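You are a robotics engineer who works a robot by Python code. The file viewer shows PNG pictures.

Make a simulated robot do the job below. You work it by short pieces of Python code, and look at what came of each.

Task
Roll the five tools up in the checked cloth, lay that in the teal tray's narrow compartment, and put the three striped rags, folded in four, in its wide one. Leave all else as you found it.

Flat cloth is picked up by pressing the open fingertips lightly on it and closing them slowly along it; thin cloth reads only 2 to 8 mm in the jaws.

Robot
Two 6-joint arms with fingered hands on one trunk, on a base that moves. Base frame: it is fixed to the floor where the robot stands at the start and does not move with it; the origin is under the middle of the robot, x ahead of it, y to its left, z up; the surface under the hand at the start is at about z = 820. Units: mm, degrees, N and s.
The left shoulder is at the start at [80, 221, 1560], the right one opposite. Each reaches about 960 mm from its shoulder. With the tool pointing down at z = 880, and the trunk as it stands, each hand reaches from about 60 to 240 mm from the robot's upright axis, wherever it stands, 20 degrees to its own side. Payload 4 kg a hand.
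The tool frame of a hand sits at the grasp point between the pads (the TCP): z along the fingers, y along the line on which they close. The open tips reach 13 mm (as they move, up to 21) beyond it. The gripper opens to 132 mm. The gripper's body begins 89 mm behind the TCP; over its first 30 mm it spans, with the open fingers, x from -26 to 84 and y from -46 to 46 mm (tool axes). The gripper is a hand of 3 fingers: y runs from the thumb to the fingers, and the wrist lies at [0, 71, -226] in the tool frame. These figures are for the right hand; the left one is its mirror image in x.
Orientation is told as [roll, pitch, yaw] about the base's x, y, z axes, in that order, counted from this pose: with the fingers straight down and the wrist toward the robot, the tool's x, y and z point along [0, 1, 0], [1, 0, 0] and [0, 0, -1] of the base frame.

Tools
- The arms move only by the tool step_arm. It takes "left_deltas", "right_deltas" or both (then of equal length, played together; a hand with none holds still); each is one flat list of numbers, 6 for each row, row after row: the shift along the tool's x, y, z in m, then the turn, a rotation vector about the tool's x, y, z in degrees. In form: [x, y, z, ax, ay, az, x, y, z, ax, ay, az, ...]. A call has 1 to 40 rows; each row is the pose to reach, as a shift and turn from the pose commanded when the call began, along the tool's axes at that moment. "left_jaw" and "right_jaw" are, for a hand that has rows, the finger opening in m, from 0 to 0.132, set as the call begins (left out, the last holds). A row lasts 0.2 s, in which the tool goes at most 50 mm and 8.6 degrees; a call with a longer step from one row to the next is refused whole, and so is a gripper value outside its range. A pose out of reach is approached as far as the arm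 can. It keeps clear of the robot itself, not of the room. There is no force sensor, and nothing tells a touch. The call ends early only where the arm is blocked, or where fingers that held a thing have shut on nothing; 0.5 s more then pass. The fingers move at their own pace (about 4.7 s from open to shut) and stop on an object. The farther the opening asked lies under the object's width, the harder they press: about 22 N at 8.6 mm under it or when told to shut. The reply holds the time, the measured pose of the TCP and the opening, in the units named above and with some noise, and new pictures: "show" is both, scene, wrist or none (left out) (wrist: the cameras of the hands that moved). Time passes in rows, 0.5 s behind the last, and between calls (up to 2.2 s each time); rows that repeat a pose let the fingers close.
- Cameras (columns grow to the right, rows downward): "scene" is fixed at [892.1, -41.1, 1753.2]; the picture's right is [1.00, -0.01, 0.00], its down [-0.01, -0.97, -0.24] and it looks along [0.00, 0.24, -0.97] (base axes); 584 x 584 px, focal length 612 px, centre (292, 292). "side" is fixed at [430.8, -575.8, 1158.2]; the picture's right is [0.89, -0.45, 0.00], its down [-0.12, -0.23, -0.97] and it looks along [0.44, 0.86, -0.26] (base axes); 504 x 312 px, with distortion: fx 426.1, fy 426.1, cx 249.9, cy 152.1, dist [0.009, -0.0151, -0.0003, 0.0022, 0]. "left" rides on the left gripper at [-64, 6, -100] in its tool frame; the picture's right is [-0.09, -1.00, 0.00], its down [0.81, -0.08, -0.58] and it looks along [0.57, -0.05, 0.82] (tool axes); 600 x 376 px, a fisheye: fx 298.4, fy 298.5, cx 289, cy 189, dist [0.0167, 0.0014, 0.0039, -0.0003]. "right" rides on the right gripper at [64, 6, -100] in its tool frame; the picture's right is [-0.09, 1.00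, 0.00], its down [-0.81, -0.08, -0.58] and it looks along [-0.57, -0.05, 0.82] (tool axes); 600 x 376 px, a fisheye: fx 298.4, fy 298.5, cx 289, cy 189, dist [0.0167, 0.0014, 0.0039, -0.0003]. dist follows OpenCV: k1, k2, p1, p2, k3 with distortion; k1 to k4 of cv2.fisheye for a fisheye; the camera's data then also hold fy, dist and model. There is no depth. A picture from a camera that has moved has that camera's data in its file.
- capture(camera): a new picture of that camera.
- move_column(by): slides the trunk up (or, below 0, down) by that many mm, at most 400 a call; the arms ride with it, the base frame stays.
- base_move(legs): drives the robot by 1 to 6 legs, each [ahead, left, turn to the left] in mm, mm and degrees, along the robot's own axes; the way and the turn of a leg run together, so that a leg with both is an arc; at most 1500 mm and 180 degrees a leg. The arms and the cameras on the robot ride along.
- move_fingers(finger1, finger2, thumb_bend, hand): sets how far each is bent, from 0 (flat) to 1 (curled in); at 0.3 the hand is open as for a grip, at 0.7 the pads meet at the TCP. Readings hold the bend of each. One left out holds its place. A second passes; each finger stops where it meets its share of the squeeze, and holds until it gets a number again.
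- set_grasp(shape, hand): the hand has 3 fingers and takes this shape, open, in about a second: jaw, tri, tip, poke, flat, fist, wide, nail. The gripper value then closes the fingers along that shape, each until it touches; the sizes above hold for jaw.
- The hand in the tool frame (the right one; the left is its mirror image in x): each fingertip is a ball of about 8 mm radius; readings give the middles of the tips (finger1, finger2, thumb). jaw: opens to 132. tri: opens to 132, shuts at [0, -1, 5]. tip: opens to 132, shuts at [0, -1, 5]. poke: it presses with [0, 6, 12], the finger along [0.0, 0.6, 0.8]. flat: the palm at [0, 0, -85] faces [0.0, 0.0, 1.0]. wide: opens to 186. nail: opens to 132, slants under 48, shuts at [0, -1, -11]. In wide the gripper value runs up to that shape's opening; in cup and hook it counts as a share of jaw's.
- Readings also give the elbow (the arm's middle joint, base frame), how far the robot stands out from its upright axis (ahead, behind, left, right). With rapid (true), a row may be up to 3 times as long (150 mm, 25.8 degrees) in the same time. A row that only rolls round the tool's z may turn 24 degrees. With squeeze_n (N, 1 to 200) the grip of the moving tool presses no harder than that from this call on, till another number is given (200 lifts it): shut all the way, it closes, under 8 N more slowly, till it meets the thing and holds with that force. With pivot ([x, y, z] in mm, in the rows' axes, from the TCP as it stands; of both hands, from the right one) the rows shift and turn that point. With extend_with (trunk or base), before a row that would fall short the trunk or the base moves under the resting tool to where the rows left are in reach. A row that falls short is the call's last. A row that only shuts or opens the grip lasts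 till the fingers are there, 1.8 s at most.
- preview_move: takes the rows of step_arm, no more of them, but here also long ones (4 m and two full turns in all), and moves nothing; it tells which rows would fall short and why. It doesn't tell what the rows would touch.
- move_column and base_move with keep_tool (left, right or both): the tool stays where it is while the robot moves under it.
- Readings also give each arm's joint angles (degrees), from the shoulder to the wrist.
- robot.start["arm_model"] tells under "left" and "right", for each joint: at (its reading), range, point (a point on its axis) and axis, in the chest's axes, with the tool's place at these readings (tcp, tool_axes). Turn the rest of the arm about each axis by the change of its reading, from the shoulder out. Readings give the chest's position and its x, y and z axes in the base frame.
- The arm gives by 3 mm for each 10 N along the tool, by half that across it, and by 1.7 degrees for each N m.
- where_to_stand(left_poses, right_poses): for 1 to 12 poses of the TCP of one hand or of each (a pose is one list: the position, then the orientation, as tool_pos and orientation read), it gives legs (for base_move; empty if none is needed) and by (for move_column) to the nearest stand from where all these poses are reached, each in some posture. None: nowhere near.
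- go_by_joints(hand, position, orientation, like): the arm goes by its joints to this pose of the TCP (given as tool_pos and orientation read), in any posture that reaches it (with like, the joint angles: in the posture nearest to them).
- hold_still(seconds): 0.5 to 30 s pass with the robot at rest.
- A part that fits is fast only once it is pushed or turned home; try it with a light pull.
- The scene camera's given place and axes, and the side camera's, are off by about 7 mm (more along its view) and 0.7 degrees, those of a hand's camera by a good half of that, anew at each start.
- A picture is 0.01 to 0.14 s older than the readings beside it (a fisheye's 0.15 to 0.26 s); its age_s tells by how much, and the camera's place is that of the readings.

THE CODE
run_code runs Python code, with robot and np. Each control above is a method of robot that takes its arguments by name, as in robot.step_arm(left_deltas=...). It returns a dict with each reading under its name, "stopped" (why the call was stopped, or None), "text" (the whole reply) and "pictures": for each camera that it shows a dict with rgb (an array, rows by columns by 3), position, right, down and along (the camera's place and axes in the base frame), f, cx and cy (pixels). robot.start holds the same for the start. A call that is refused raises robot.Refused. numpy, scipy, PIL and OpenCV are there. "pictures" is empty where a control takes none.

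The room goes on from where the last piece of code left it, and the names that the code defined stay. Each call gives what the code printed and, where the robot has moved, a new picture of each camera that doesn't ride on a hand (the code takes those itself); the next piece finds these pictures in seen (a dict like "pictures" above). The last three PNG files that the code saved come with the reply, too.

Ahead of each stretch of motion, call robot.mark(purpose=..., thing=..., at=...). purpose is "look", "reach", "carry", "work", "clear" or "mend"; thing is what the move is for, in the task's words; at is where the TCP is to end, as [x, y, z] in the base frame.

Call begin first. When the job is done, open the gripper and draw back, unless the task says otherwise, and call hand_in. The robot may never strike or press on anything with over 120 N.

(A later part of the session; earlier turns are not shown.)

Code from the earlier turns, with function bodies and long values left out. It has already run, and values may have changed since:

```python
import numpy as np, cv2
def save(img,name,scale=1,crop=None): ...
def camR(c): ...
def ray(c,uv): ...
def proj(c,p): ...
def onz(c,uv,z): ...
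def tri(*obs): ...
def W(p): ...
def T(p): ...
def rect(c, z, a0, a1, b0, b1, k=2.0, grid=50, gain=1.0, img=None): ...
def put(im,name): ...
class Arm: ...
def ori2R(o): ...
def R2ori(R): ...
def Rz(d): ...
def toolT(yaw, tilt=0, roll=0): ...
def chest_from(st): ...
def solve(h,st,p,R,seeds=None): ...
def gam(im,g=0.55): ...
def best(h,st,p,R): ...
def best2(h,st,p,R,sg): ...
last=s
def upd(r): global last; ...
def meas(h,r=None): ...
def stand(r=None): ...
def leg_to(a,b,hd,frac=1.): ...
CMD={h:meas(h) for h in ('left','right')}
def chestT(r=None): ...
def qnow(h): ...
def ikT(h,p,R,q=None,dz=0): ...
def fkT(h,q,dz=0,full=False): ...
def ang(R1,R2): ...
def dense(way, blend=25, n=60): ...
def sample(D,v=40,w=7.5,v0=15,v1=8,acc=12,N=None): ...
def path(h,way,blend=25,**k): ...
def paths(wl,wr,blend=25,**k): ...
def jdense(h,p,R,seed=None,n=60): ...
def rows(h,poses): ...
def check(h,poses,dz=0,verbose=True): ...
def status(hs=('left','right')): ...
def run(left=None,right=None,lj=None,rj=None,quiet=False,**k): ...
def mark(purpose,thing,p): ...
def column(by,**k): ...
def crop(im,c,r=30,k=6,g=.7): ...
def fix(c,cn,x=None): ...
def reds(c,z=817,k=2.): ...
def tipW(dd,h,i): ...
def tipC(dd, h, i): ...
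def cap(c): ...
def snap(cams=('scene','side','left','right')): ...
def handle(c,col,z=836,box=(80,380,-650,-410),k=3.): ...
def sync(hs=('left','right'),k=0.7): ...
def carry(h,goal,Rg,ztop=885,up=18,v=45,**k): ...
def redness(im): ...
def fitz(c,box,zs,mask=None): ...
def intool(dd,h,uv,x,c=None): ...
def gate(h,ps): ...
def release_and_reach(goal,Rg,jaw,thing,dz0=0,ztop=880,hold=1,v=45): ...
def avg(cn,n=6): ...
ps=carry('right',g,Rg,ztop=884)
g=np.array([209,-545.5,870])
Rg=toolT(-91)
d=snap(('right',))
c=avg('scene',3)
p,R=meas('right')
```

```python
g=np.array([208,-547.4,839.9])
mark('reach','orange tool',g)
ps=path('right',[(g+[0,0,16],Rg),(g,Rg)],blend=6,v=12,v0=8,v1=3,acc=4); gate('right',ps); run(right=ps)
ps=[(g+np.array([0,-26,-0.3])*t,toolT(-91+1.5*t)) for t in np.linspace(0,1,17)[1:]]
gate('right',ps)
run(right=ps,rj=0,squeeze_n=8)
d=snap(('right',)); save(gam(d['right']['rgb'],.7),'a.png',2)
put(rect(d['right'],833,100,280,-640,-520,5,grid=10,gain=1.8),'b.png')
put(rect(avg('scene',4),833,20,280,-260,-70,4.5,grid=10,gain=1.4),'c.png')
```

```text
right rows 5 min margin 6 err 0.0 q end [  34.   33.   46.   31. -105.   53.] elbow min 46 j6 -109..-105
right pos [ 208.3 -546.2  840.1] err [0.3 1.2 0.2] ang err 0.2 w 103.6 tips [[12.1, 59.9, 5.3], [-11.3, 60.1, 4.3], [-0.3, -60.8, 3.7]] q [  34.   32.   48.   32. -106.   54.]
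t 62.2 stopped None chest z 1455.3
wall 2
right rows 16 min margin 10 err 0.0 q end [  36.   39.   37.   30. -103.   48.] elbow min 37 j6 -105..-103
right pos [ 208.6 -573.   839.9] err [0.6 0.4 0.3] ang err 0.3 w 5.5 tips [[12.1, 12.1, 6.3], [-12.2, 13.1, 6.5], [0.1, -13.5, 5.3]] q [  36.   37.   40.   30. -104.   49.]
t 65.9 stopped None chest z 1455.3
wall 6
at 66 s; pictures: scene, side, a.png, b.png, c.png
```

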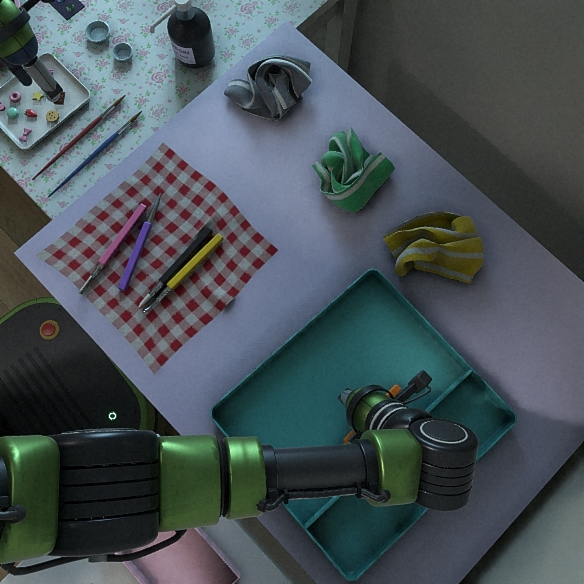

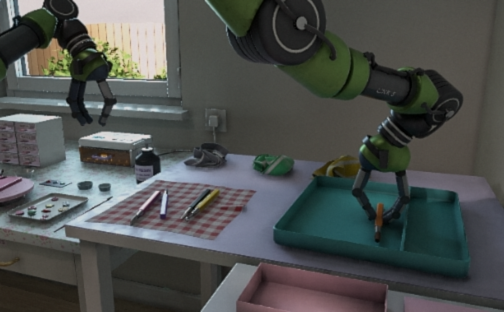

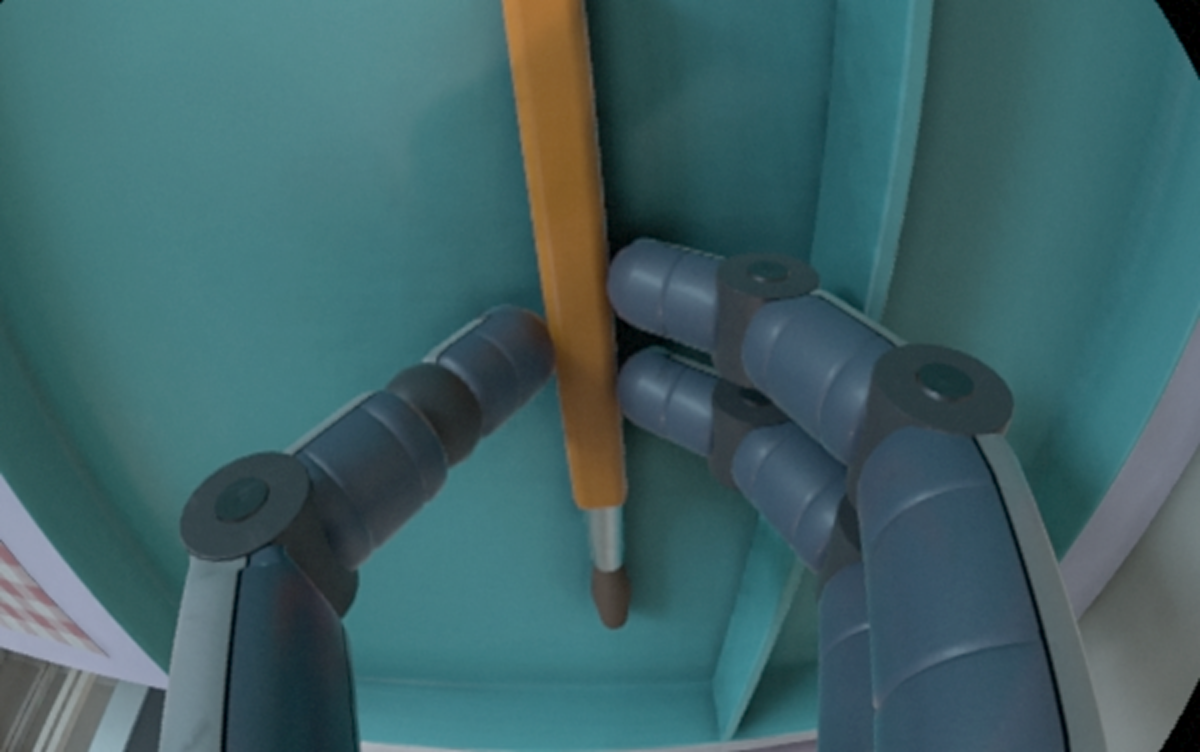

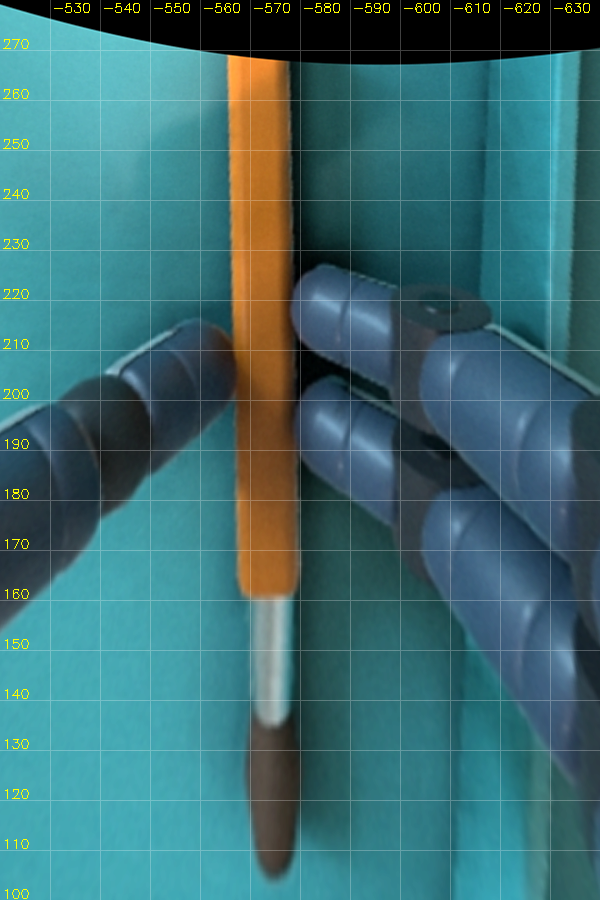

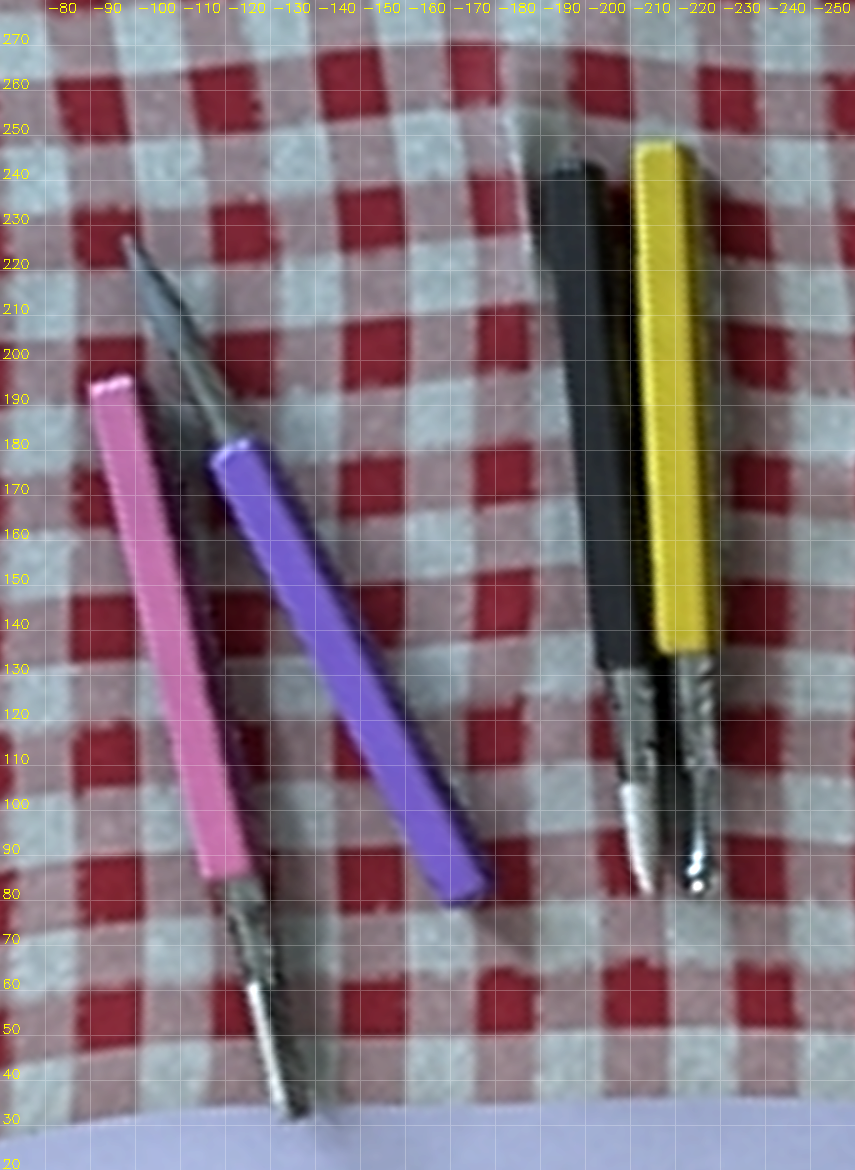

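```python
sync(('right',),0.3)
g=np.array([182.6,-189.3,851.2]); Rg=toolT(-85)
ps=carry('right',g,Rg,ztop=882); gate('right',ps)
mark('carry','orange tool',g)
run(right=ps)
d=snap(('right',)); save(gam(d['right']['rgb'],.7),'a.png',2)
put(np.hstack([rect(d['right'],z,60,245,-240,-140,5,grid=10,gain=1.8) for z in (832,844)]),'b.png')
```

```text
right rows 14 min margin 1 err 0.0 q end [ -5.   6.  88.  40. -97.  89.] elbow min 42 j6 -114..-97
right pos [ 182.1 -188.4  851.7] err [-0.5  0.9  0.5] ang err 0.1 w 9.0 tips [[11.9, 11.8, 4.8], [-11.5, 11.9, 4.5], [-0.1, -12.1, 4.3]] q [ -5.   6.  89.  40. -97.  89.]
t 69.9 stopped None chest z 1455.3
wall 5
at 70 s; pictures: scene, side, a.png, b.png
```

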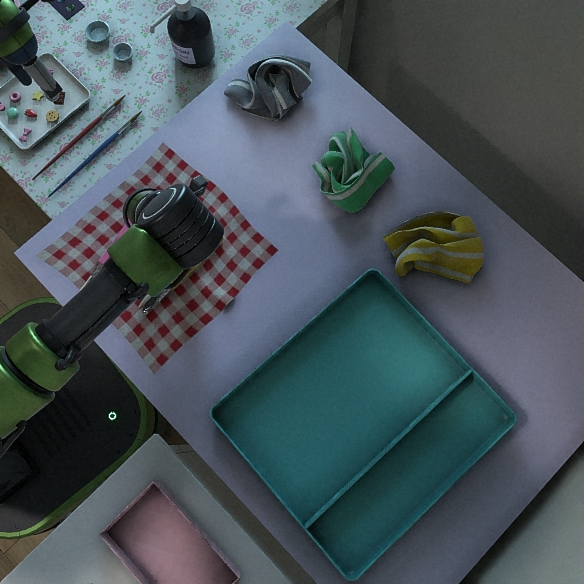

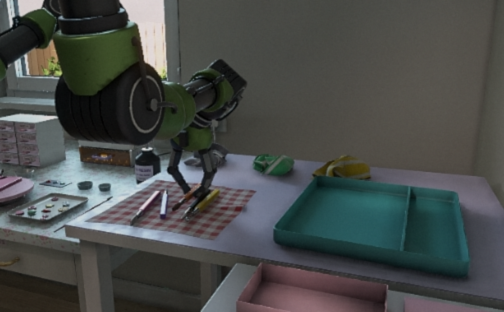

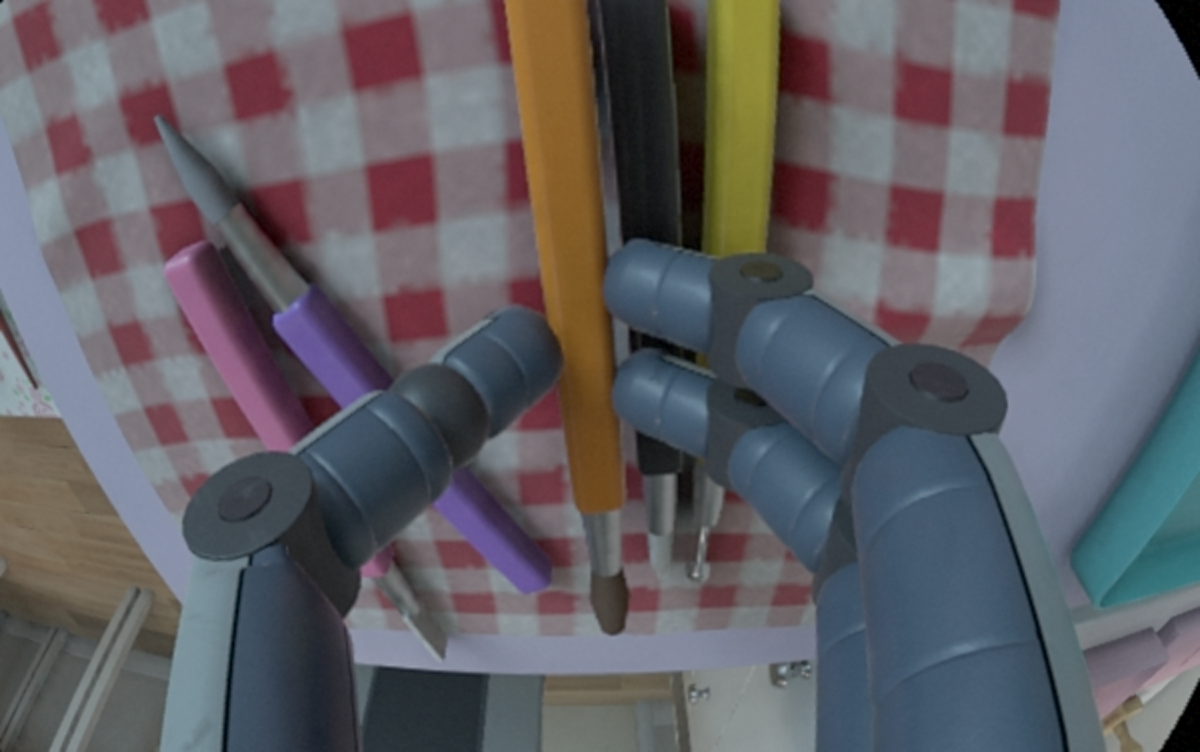

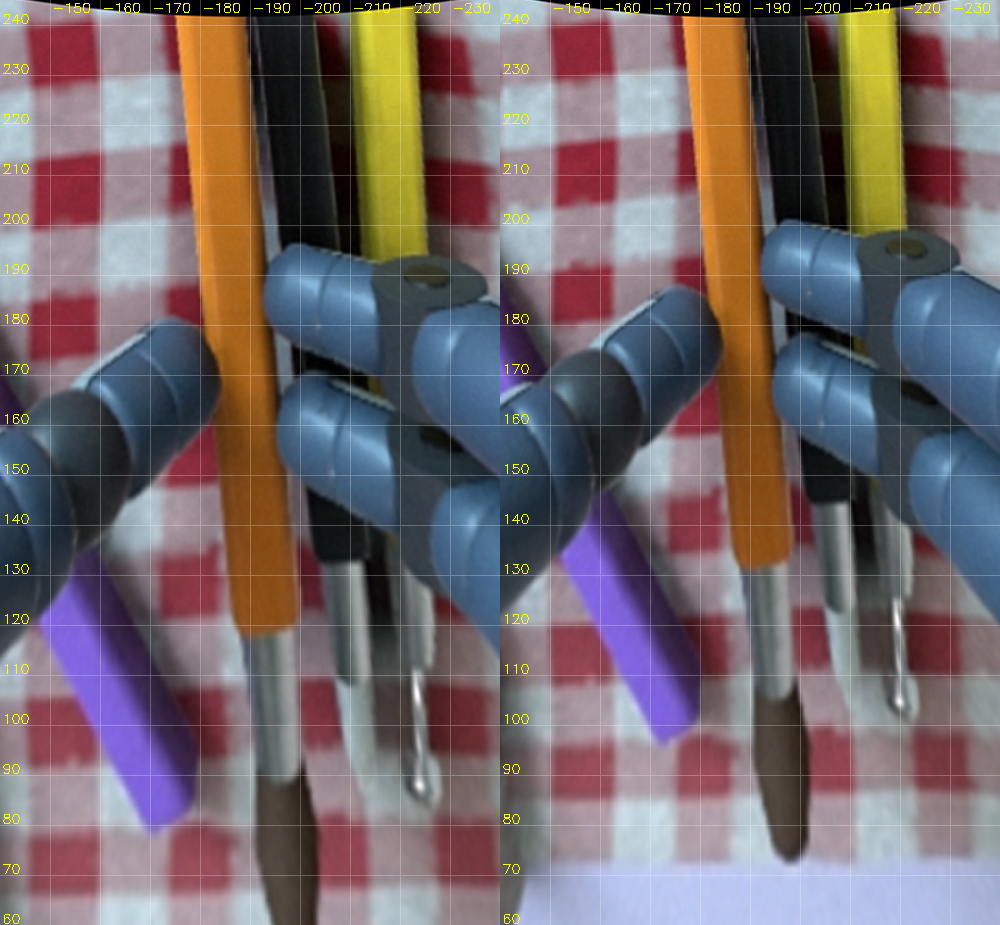

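```python
run(right=[(CMD['right'][0]+[0,0,-2.2],Rg)],quiet=True)
u=np.array([np.cos(np.radians(26.8)),np.sin(np.radians(26.8)),0]); nrm=np.array([u[1],-u[0],0])
g=np.array([80,-172.5,856])+62*u+2.5*nrm+[0,-0.8,0]; Rg=toolT(-90+26.8)
p,R=CMD['right']
ps=[(p,R)]*2+sample(dense([(p,R),(p+[0,0,16],R),(g+[0,0,10],Rg),(g,Rg)],8),v=30,v0=8,v1=5,acc=8)
gate('right',ps); mark('mend','purple tool',g)
run(right=ps,rj=20)
d=snap(('right',)); save(gam(d['right']['rgb'],.7),'a.png',2)
put(rect(d['right'],832,20,230,-250,-70,5,grid=10,gain=1.8),'b.png')
p,R=meas('right'); print([p+R@np.array(t) for t in last['right_fingertips']])
```

```text
right rows 9 min margin 7 err 0.0 q end [ -12.    4.   92.   39. -107.   78.] elbow min 88 j6 -108..-97
right pos [ 136.1 -147.   856.8] err [-0.4  0.6  0.8] ang err 0.3 w 18.3 tips [[12.4, 17.6, 6.3], [-12.3, 18.8, 6.0], [-0.4, -18.2, 4.0]] q [ -12.    3.   93.   40. -108.   79.]
t 73.6 stopped None chest z 1455.3
wall 7
[array([ 155. , -157.1,  850.4]), array([ 133.5, -169.2,  850.7]), array([ 127.5, -130.9,  852.9])]
at 74 s; pictures: scene, side, a.png, b.png
```

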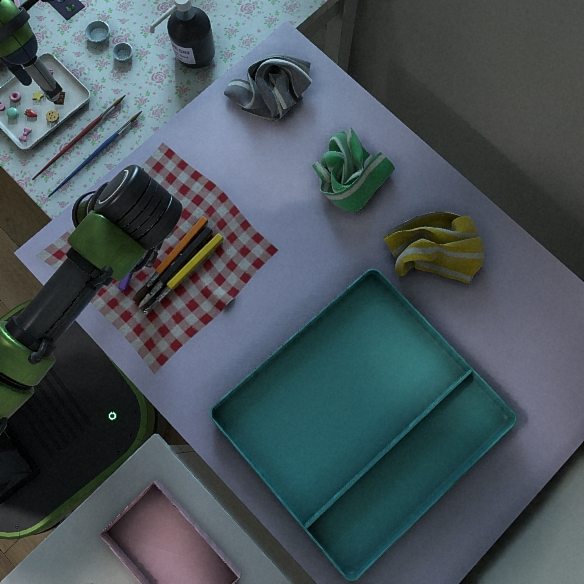

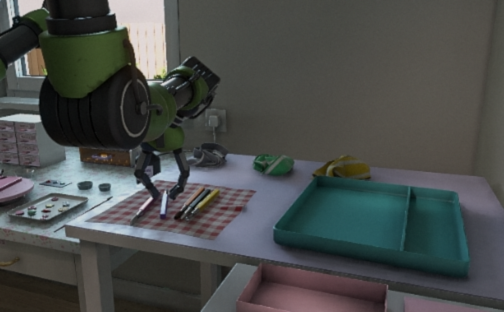

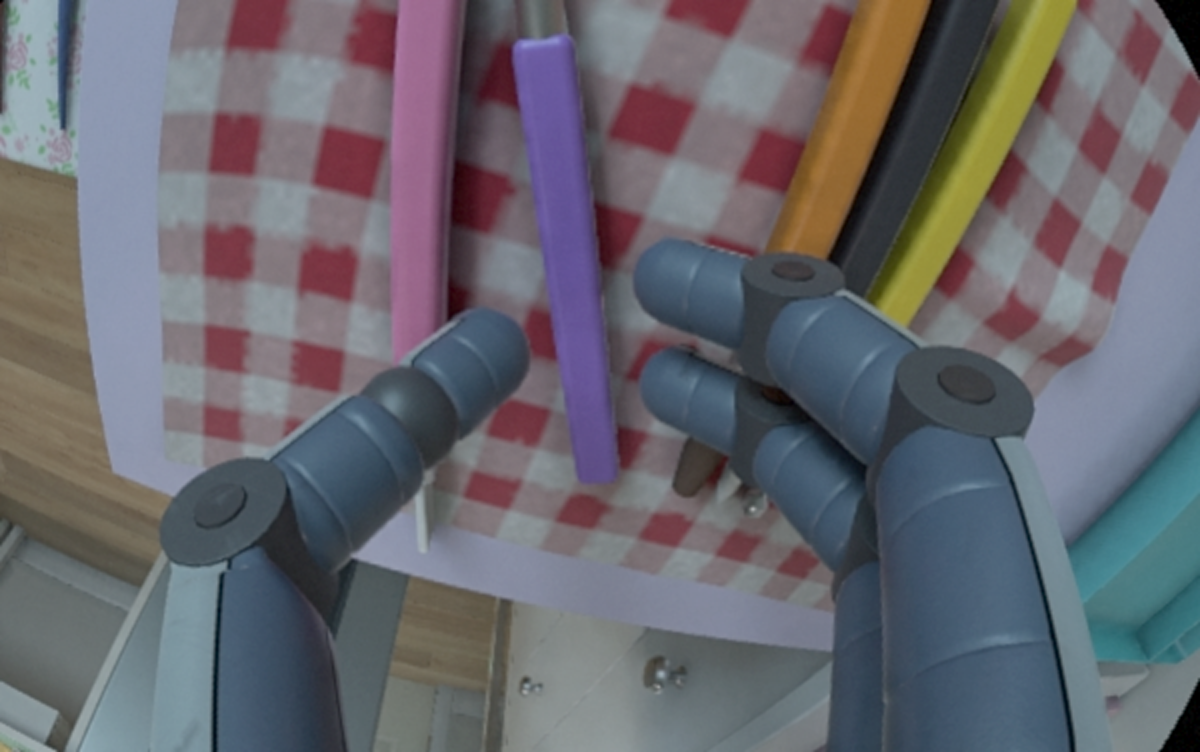

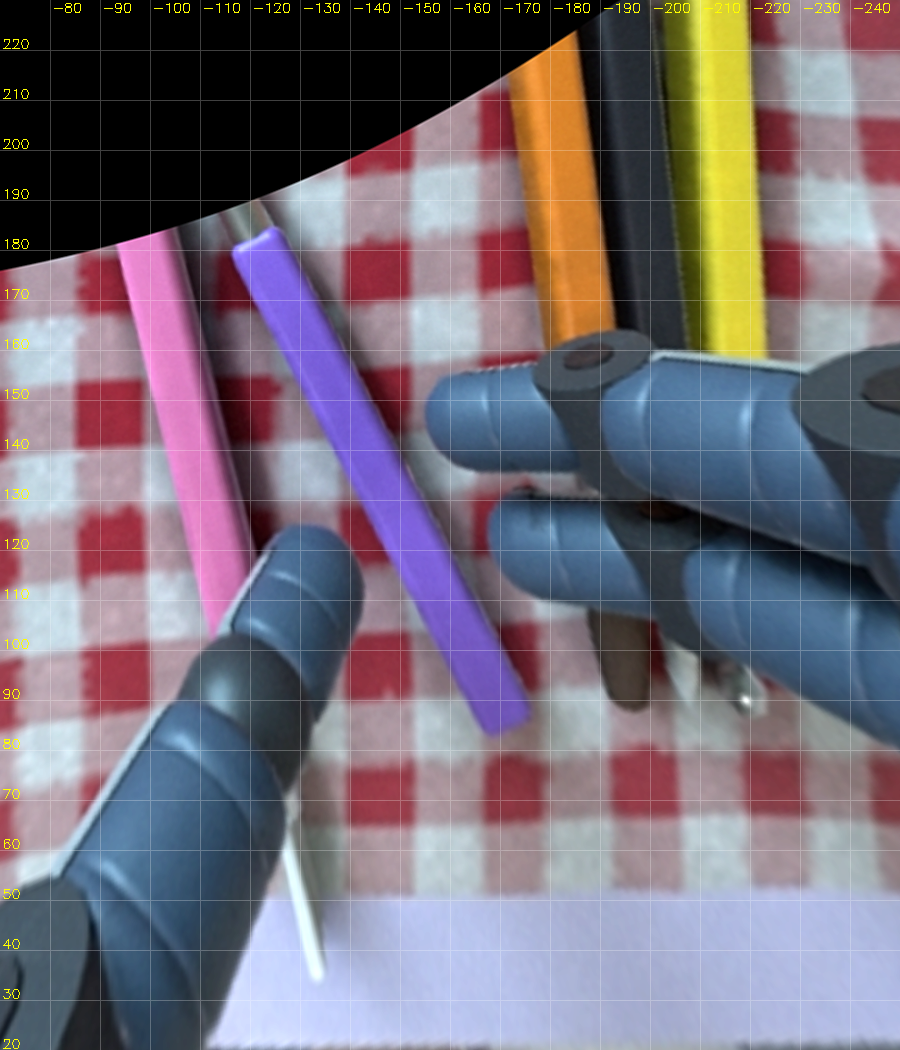

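```python
g=CMD['right'][0].copy(); g[2]=838.2
mark('mend','purple tool',g)
ps=path('right',[(g,Rg)],v=10,v0=8,v1=3,acc=4); run(right=ps)
run(right=[(g,Rg)],rj=0,squeeze_n=8)
d=snap(('right',)); save(gam(d['right']['rgb'],.7),'a.png',2)
assert last['right_width']>5
g=np.array([147,-221.8,853.5]); Rg=toolT(-87.5)
ps=carry('right',g,Rg,ztop=868,up=8,v=30); gate('right',ps)
mark('mend','purple tool',g)
run(right=ps)
d=snap(('right',)); save(gam(d['right']['rgb'],.7),'b.png',2)
put(np.hstack([rect(d['right'],z,60,215,-260,-160,5,grid=10,gain=1.8) for z in (832,847)]),'c.png')
```

```text
right pos [ 135.9 -147.   838.9] err [-0.5  0.6  0.7] ang err 0.3 w 18.3 tips [[12.4, 17.6, 6.3], [-12.3, 18.8, 6.0], [-0.4, -18.2, 4.0]] q [ -12.    3.   90.   39. -105.   77.]
t 74.7 stopped None chest z 1455.3
wall 3
right pos [ 135.9 -147.   838.7] err [-0.5  0.6  0.5] ang err 0.3 w 7.8 tips [[12.3, 11.5, 6.1], [-11.6, 10.9, 5.2], [-0.4, -13.5, 4.0]] q [ -12.    3.   90.   39. -105.   77.]
t 75.7 stopped None chest z 1455.3
wall 9
right rows 7 min margin 7 err 0.0 q end [  0.   1.  95.  40. -99.  88.] elbow min 91 j6 -108..-99
right pos [ 146.5 -221.3  854.6] err [-0.5  0.5  1.1] ang err 0.3 w 7.5 tips [[12.6, 11.0, 5.9], [-11.6, 10.9, 5.2], [-0.4, -13.5, 4.0]] q [   0.    0.   96.   41. -100.   88.]
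t 77.5 stopped None chest z 1455.3
wall 6
at 78 s; pictures: scene, side, a.png, b.png, c.png
```

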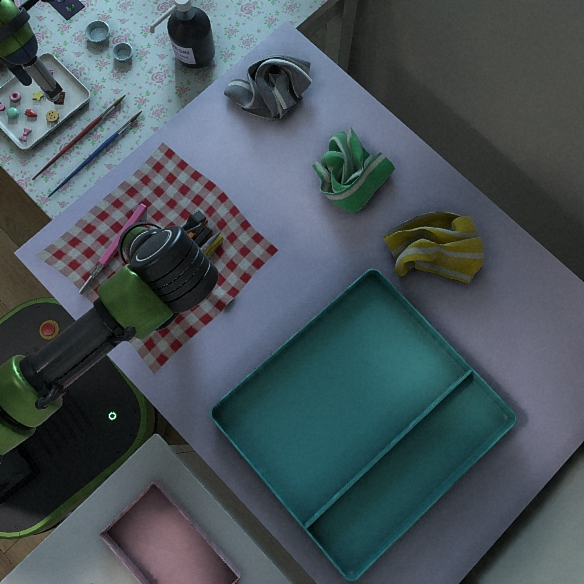

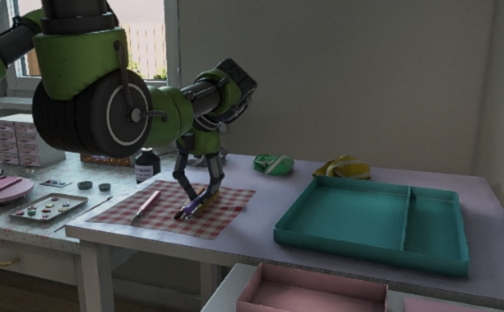

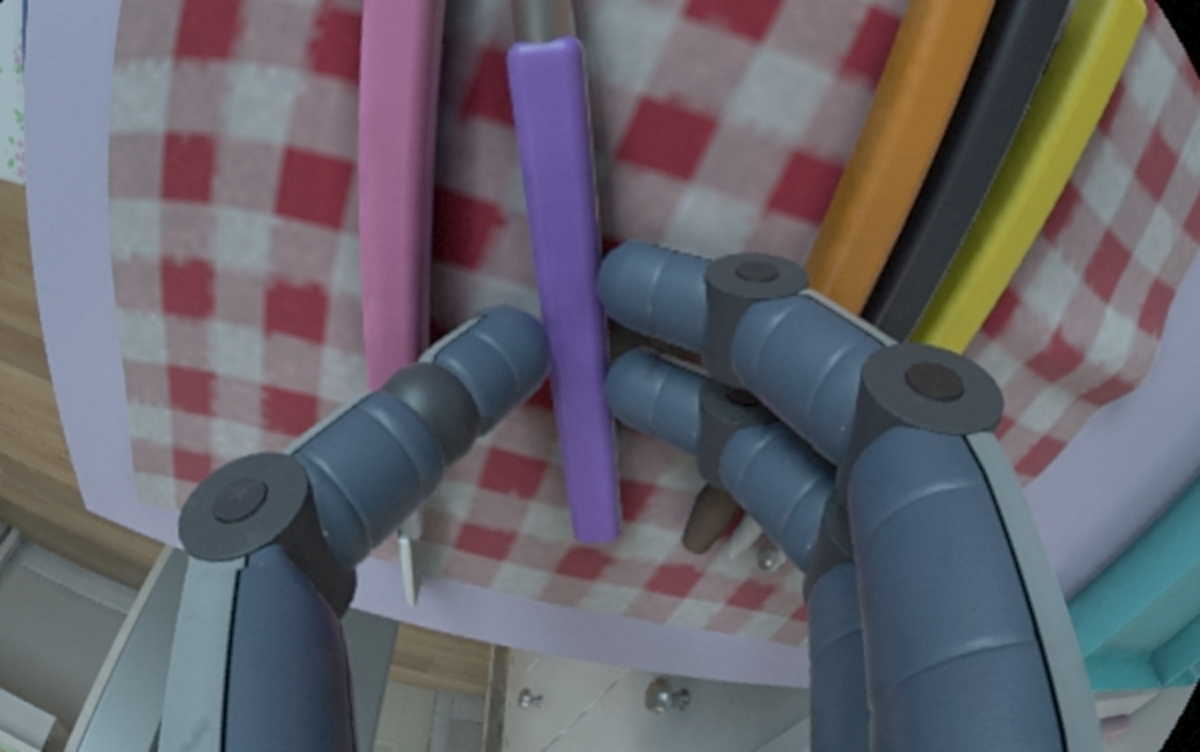

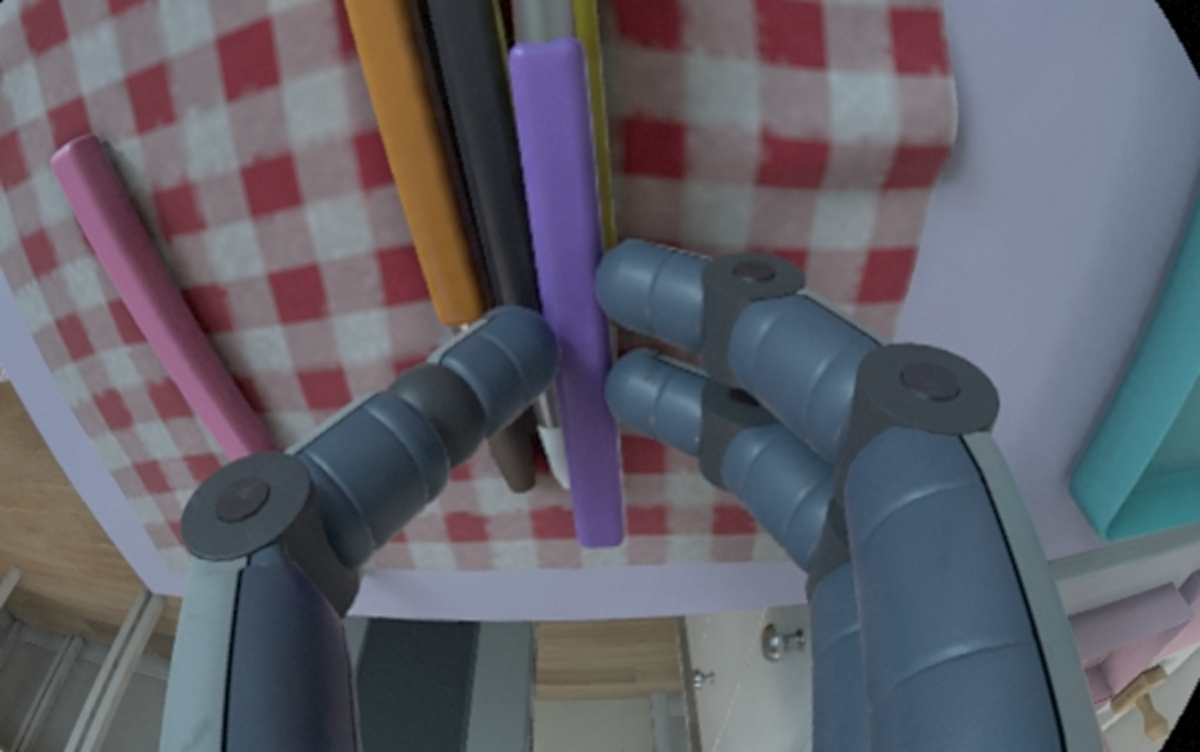

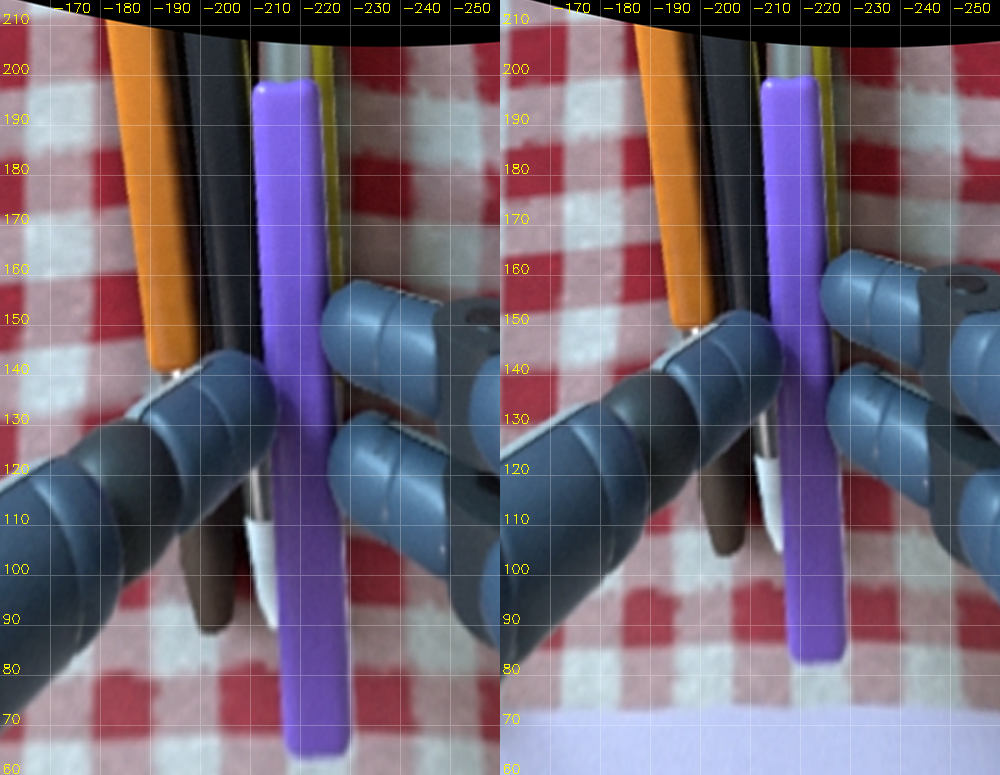

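```python
run(right=[(np.array([149,-223.6,851.5]),Rg),(np.array([149,-223.6,849.3]),Rg)])
g=np.array([126,-111.5,852]); Rg=toolT(-77)
p,R=CMD['right']
ps=[(p,R)]*2+sample(dense([(p,R),(p+[0,0,18],R),(g+[0,0,14],Rg),(g,Rg)],8),v=30,v0=8,v1=5,acc=8)
gate('right',ps); mark('mend','pink tool',g)
run(right=ps,rj=22)
d=snap(('right',)); save(gam(d['right']['rgb'],.7),'a.png',2)
put(rect(d['right'],832,20,230,-250,-70,5,grid=10,gain=1.8),'b.png')
put(rect(avg('scene',4),833,20,280,-260,-70,4.5,grid=10,gain=1.4),'c.png')
```

```text
right pos [ 148.8 -223.5  850.3] err [-0.2  0.1  1. ] ang err 0.2 w 7.7 tips [[12.4, 10.3, 4.7], [-11.6, 10.9, 5.2], [-0.4, -13.5, 4.0]] q [  0.   0.  95.  40. -99.  88.]
t 78.2 stopped None chest z 1455.3
wall 3
right rows 10 min margin 14 err 0.0 q end [-17.   0.  95.  40. -95.  93.] elbow min 94 j6 -101..-95
right pos [ 125.3 -110.9  852.5] err [-0.7  0.6  0.5] ang err 0.2 w 22.0 tips [[11.4, 18.8, 4.1], [-11.6, 19.3, 5.1], [-0.4, -19.5, 4.4]] q [-17.  -0.  96.  40. -96.  93.]
t 81.6 stopped None chest z 1455.3
wall 8
at 82 s; pictures: scene, side, a.png, b.png, c.png
```

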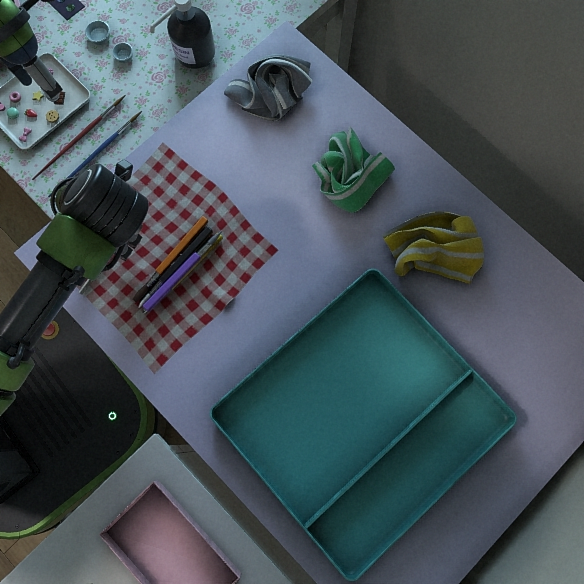

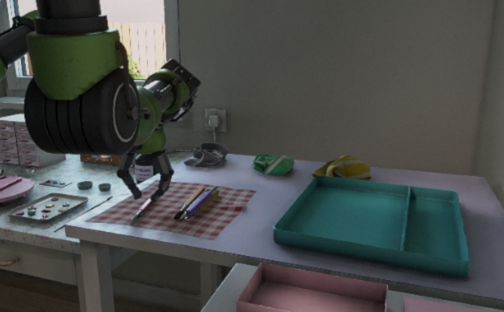

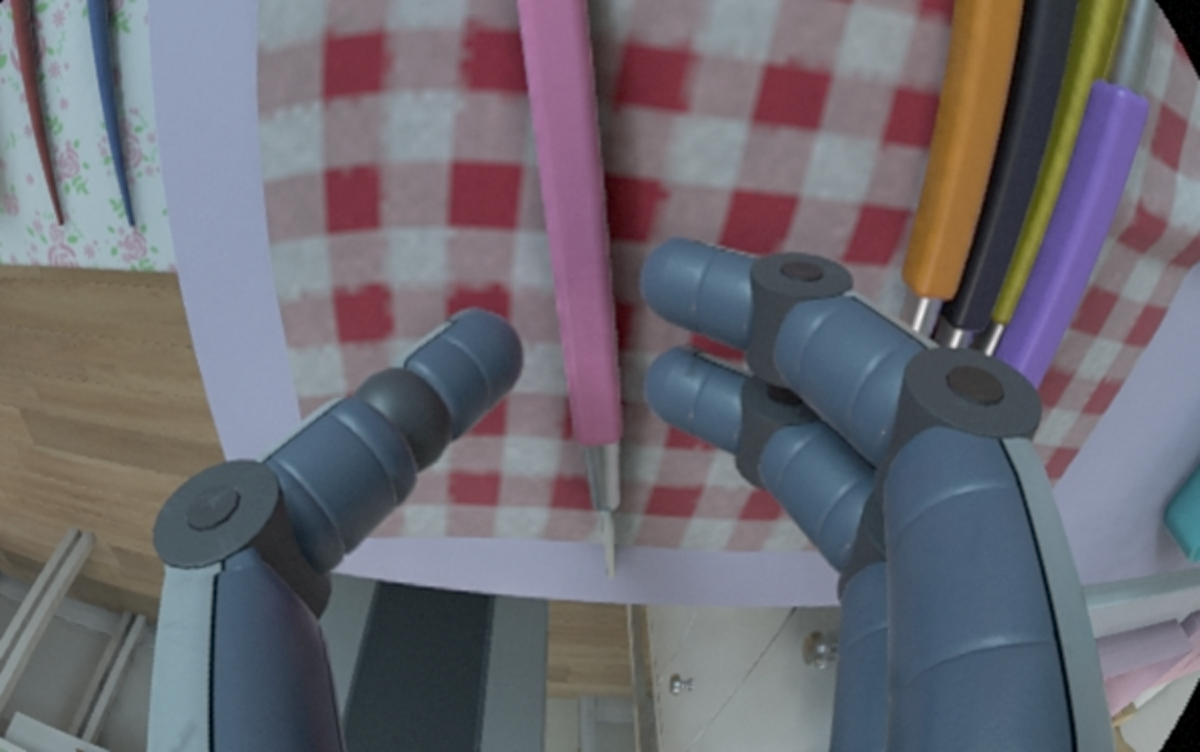

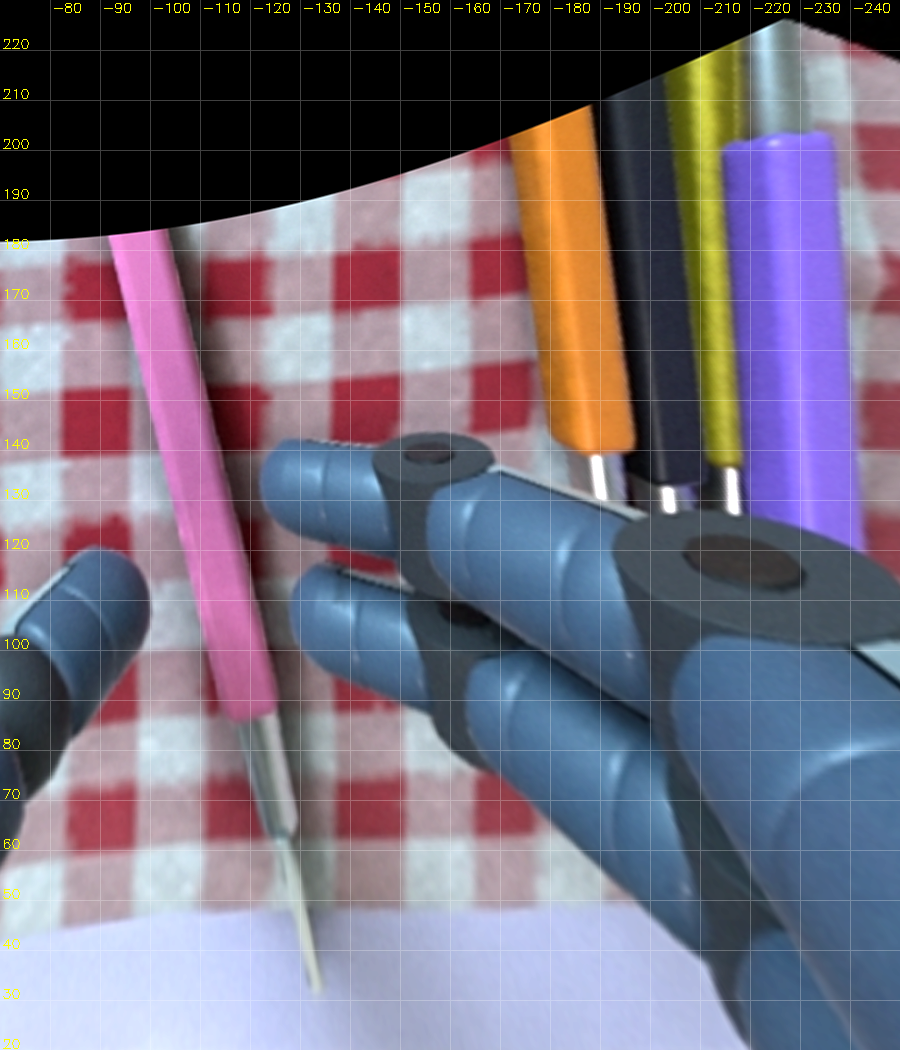

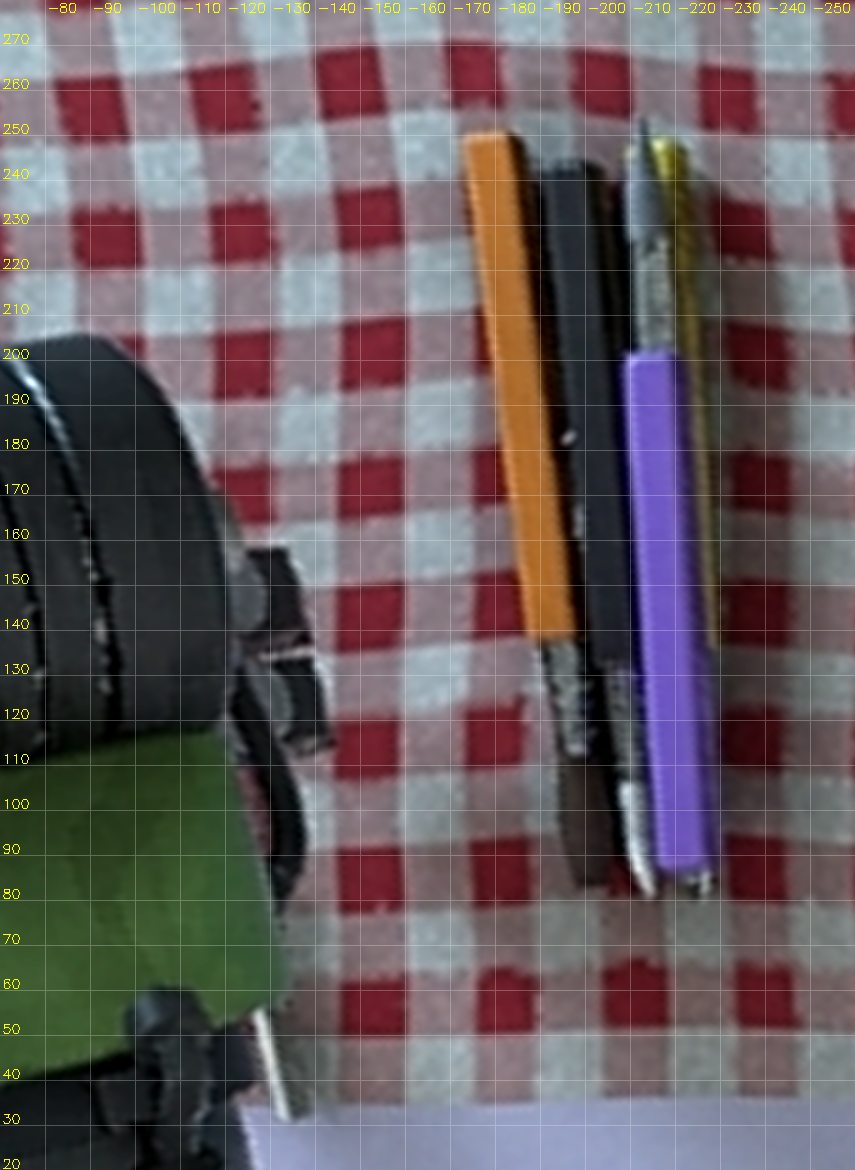

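```python
g=CMD['right'][0].copy(); g[2]=838.0
mark('mend','pink tool',g)
ps=path('right',[(g,Rg)],v=10,v0=8,v1=3,acc=4); run(right=ps)
run(right=[(g,Rg)],rj=0,squeeze_n=8)
assert last['right_width']>5
g=np.array([179,-188.3,853]); Rg=toolT(-83.5)
ps=carry('right',g,Rg,ztop=866,up=8,v=30); gate('right',ps)
mark('mend','pink tool',g)
run(right=ps)
d=snap(('right',)); save(gam(d['right']['rgb'],.7),'b.png',2)
put(np.hstack([rect(d['right'],z,60,245,-240,-140,5,grid=10,gain=1.8) for z in (832,846)]),'c.png')
```

```text
right pos [ 125.4 -110.6  838.6] err [-0.6  0.9  0.6] ang err 0.2 w 22.0 tips [[11.4, 18.8, 4.1], [-11.6, 19.3, 5.1], [-0.4, -19.5, 4.4]] q [-17.  -0.  94.  40. -94.  92.]
t 82.5 stopped None chest z 1455.3
wall 2
right pos [ 125.5 -110.6  838.5] err [-0.5  0.9  0.5] ang err 0.2 w 8.3 tips [[12.1, 10.8, 4.9], [-12.1, 11.1, 4.9], [-0.6, -14.2, 4.1]] q [-17.  -0.  94.  40. -94.  92.]
t 83.6 stopped None chest z 1455.3
wall 8
right rows 7 min margin 16 err 0.0 q end [ -5.   6.  89.  40. -98.  88.] elbow min 89 j6 -99..-95
right pos [ 178.8 -188.   853.5] err [-0.2  0.3  0.5] ang err 0.1 w 8.8 tips [[12.1, 10.8, 4.9], [-12.1, 11.1, 4.9], [-0.4, -13.1, 2.5]] q [ -5.   5.  90.  40. -98.  88.]
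t 85.6 stopped None chest z 1455.3
wall 6
at 86 s; pictures: scene, side, b.png, c.png
```

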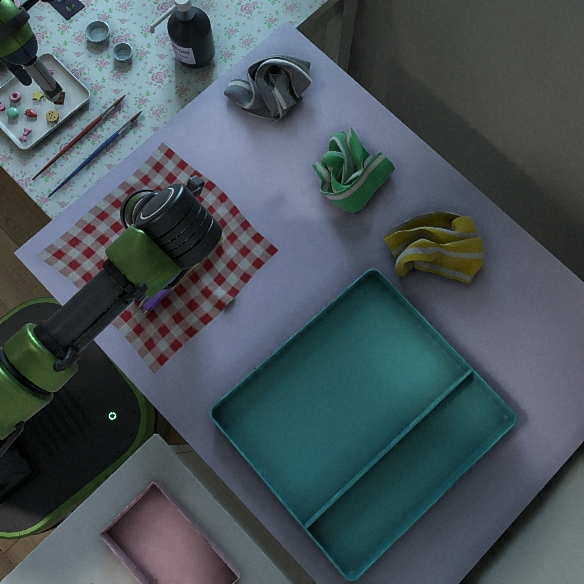

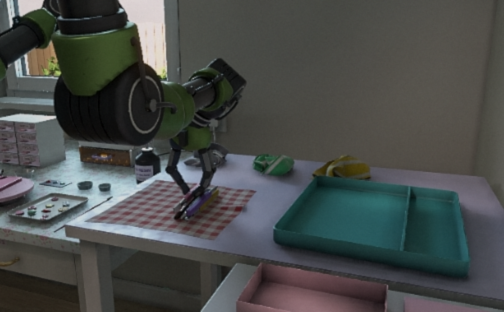

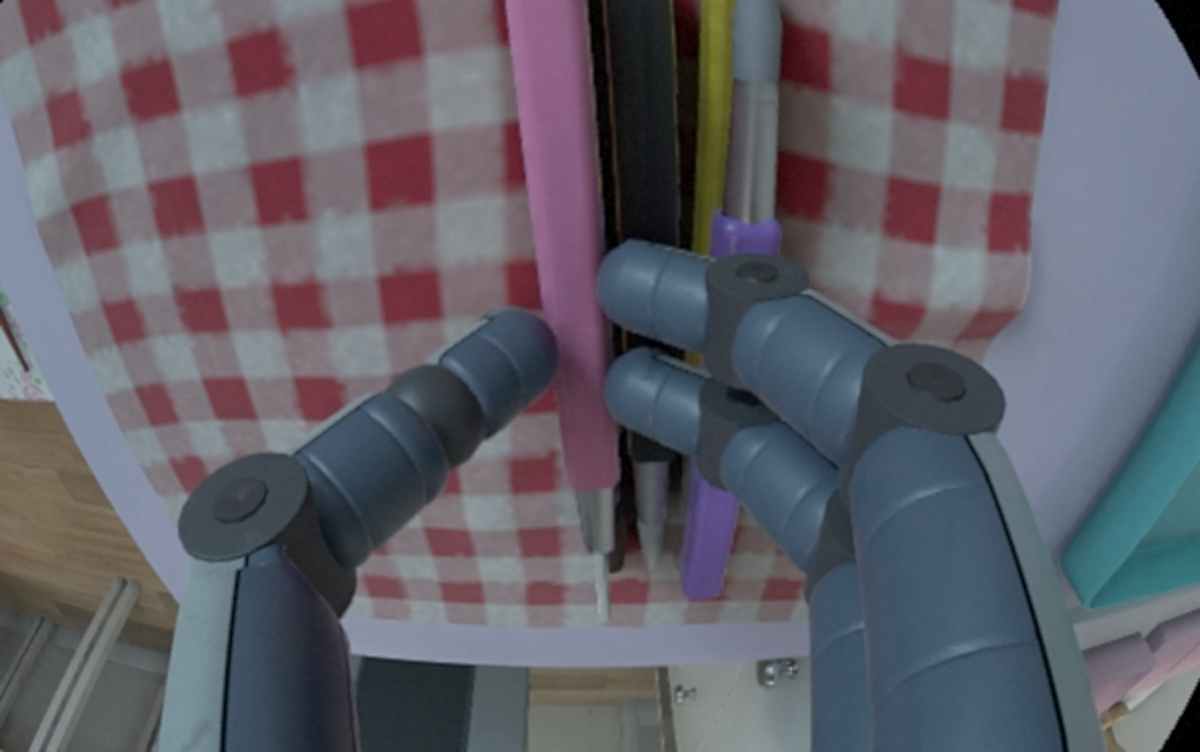

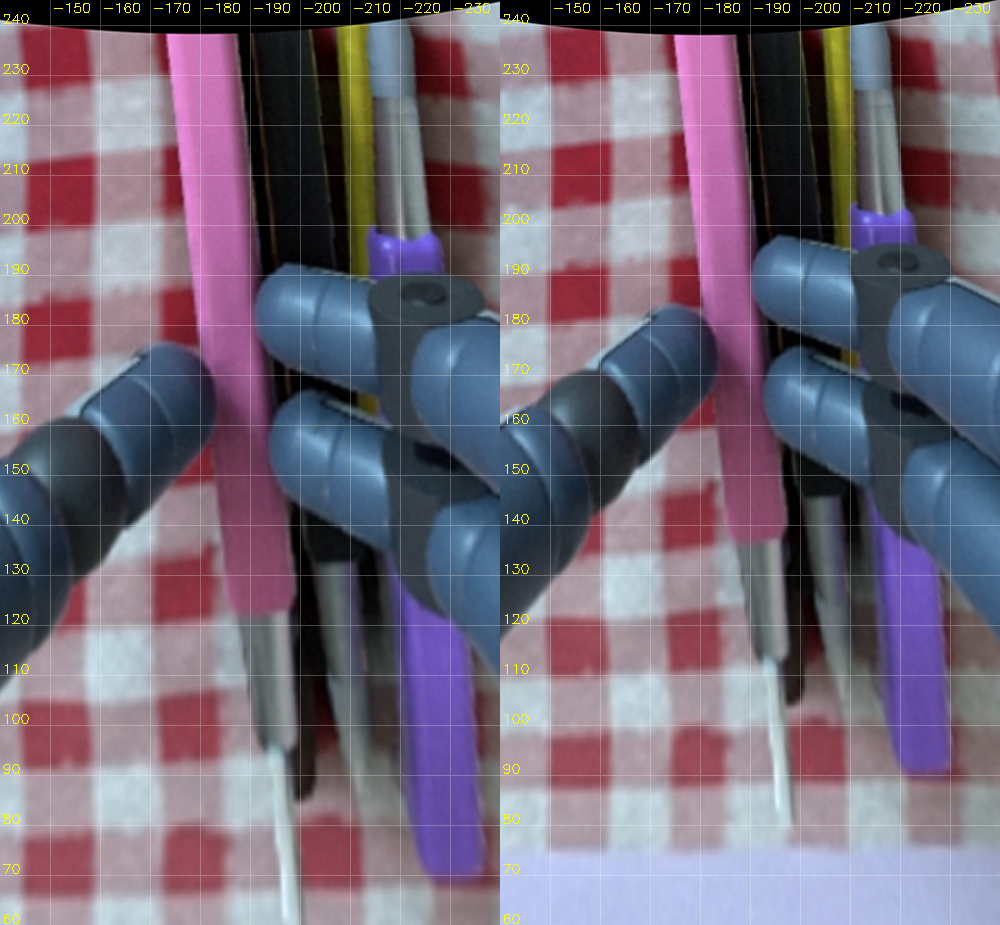

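```python
put(rect(avg('scene',3),821,0,330,-330,0,3,grid=20,gain=1.3),'a.png')
def feas(h,p,R,dz):
    q,e=ikT(h,p,R,[0,20,70,35,-90,95],dz)
    return '%d/%d%s'%(q[2],q[4],'!' if e>1 else '')
for yo in (0,12):
  for dz in (-50,-75,-100):
    o=[]
    for b,z,lean in ((-278,836,0),(-200,862,45),(-62,836,0),(-150,900,0),(-250,850,-25),(-250,850,-40)):
        o.append(feas('right',(90,b,z),toolT(-88-yo,-lean),dz)+' '+feas('left',(240,b,z),toolT(92+yo,lean),dz))
    print(yo,dz,o)
```

```text
0 -50 ['108/-110 52/-60', '105/-105 68/-65', '106/-87 84/-81', '118/-104 85/-82', '98/-115! 28/-67', '86/-115! 24/-75!']
0 -75 ['111/-113 57/-64', '109/-109 74/-66', '109/-90 88/-84', '121/-107 88/-86', '102/-115! 38/-73', '91/-115! 28/-79!']
0 -100 ['115/-115! 62/-68', '112/-113 79/-66', '113/-93 92/-88', '124/-110 91/-89', '106/-115! 44/-79', '95/-115! 9/-71!']
12 -50 ['110/-102 56/-55', '102/-106 77/-51', '108/-79 87/-75', '120/-96 88/-77', '103/-107 24/-63', '92/-112 27/-77!']
12 -75 ['113/-105 61/-60', '106/-110 82/-51', '112/-83 91/-78', '123/-100 91/-80', '107/-109 35/-70', '97/-112 31/-79!']
12 -100 ['117/-109 65/-63', '109/-114 86/-51', '115/-86 94/-81', '126/-103 93/-84', '111/-110 42/-76', '101/-113 2/-68!']
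at 86 s; pictures: a.png
```

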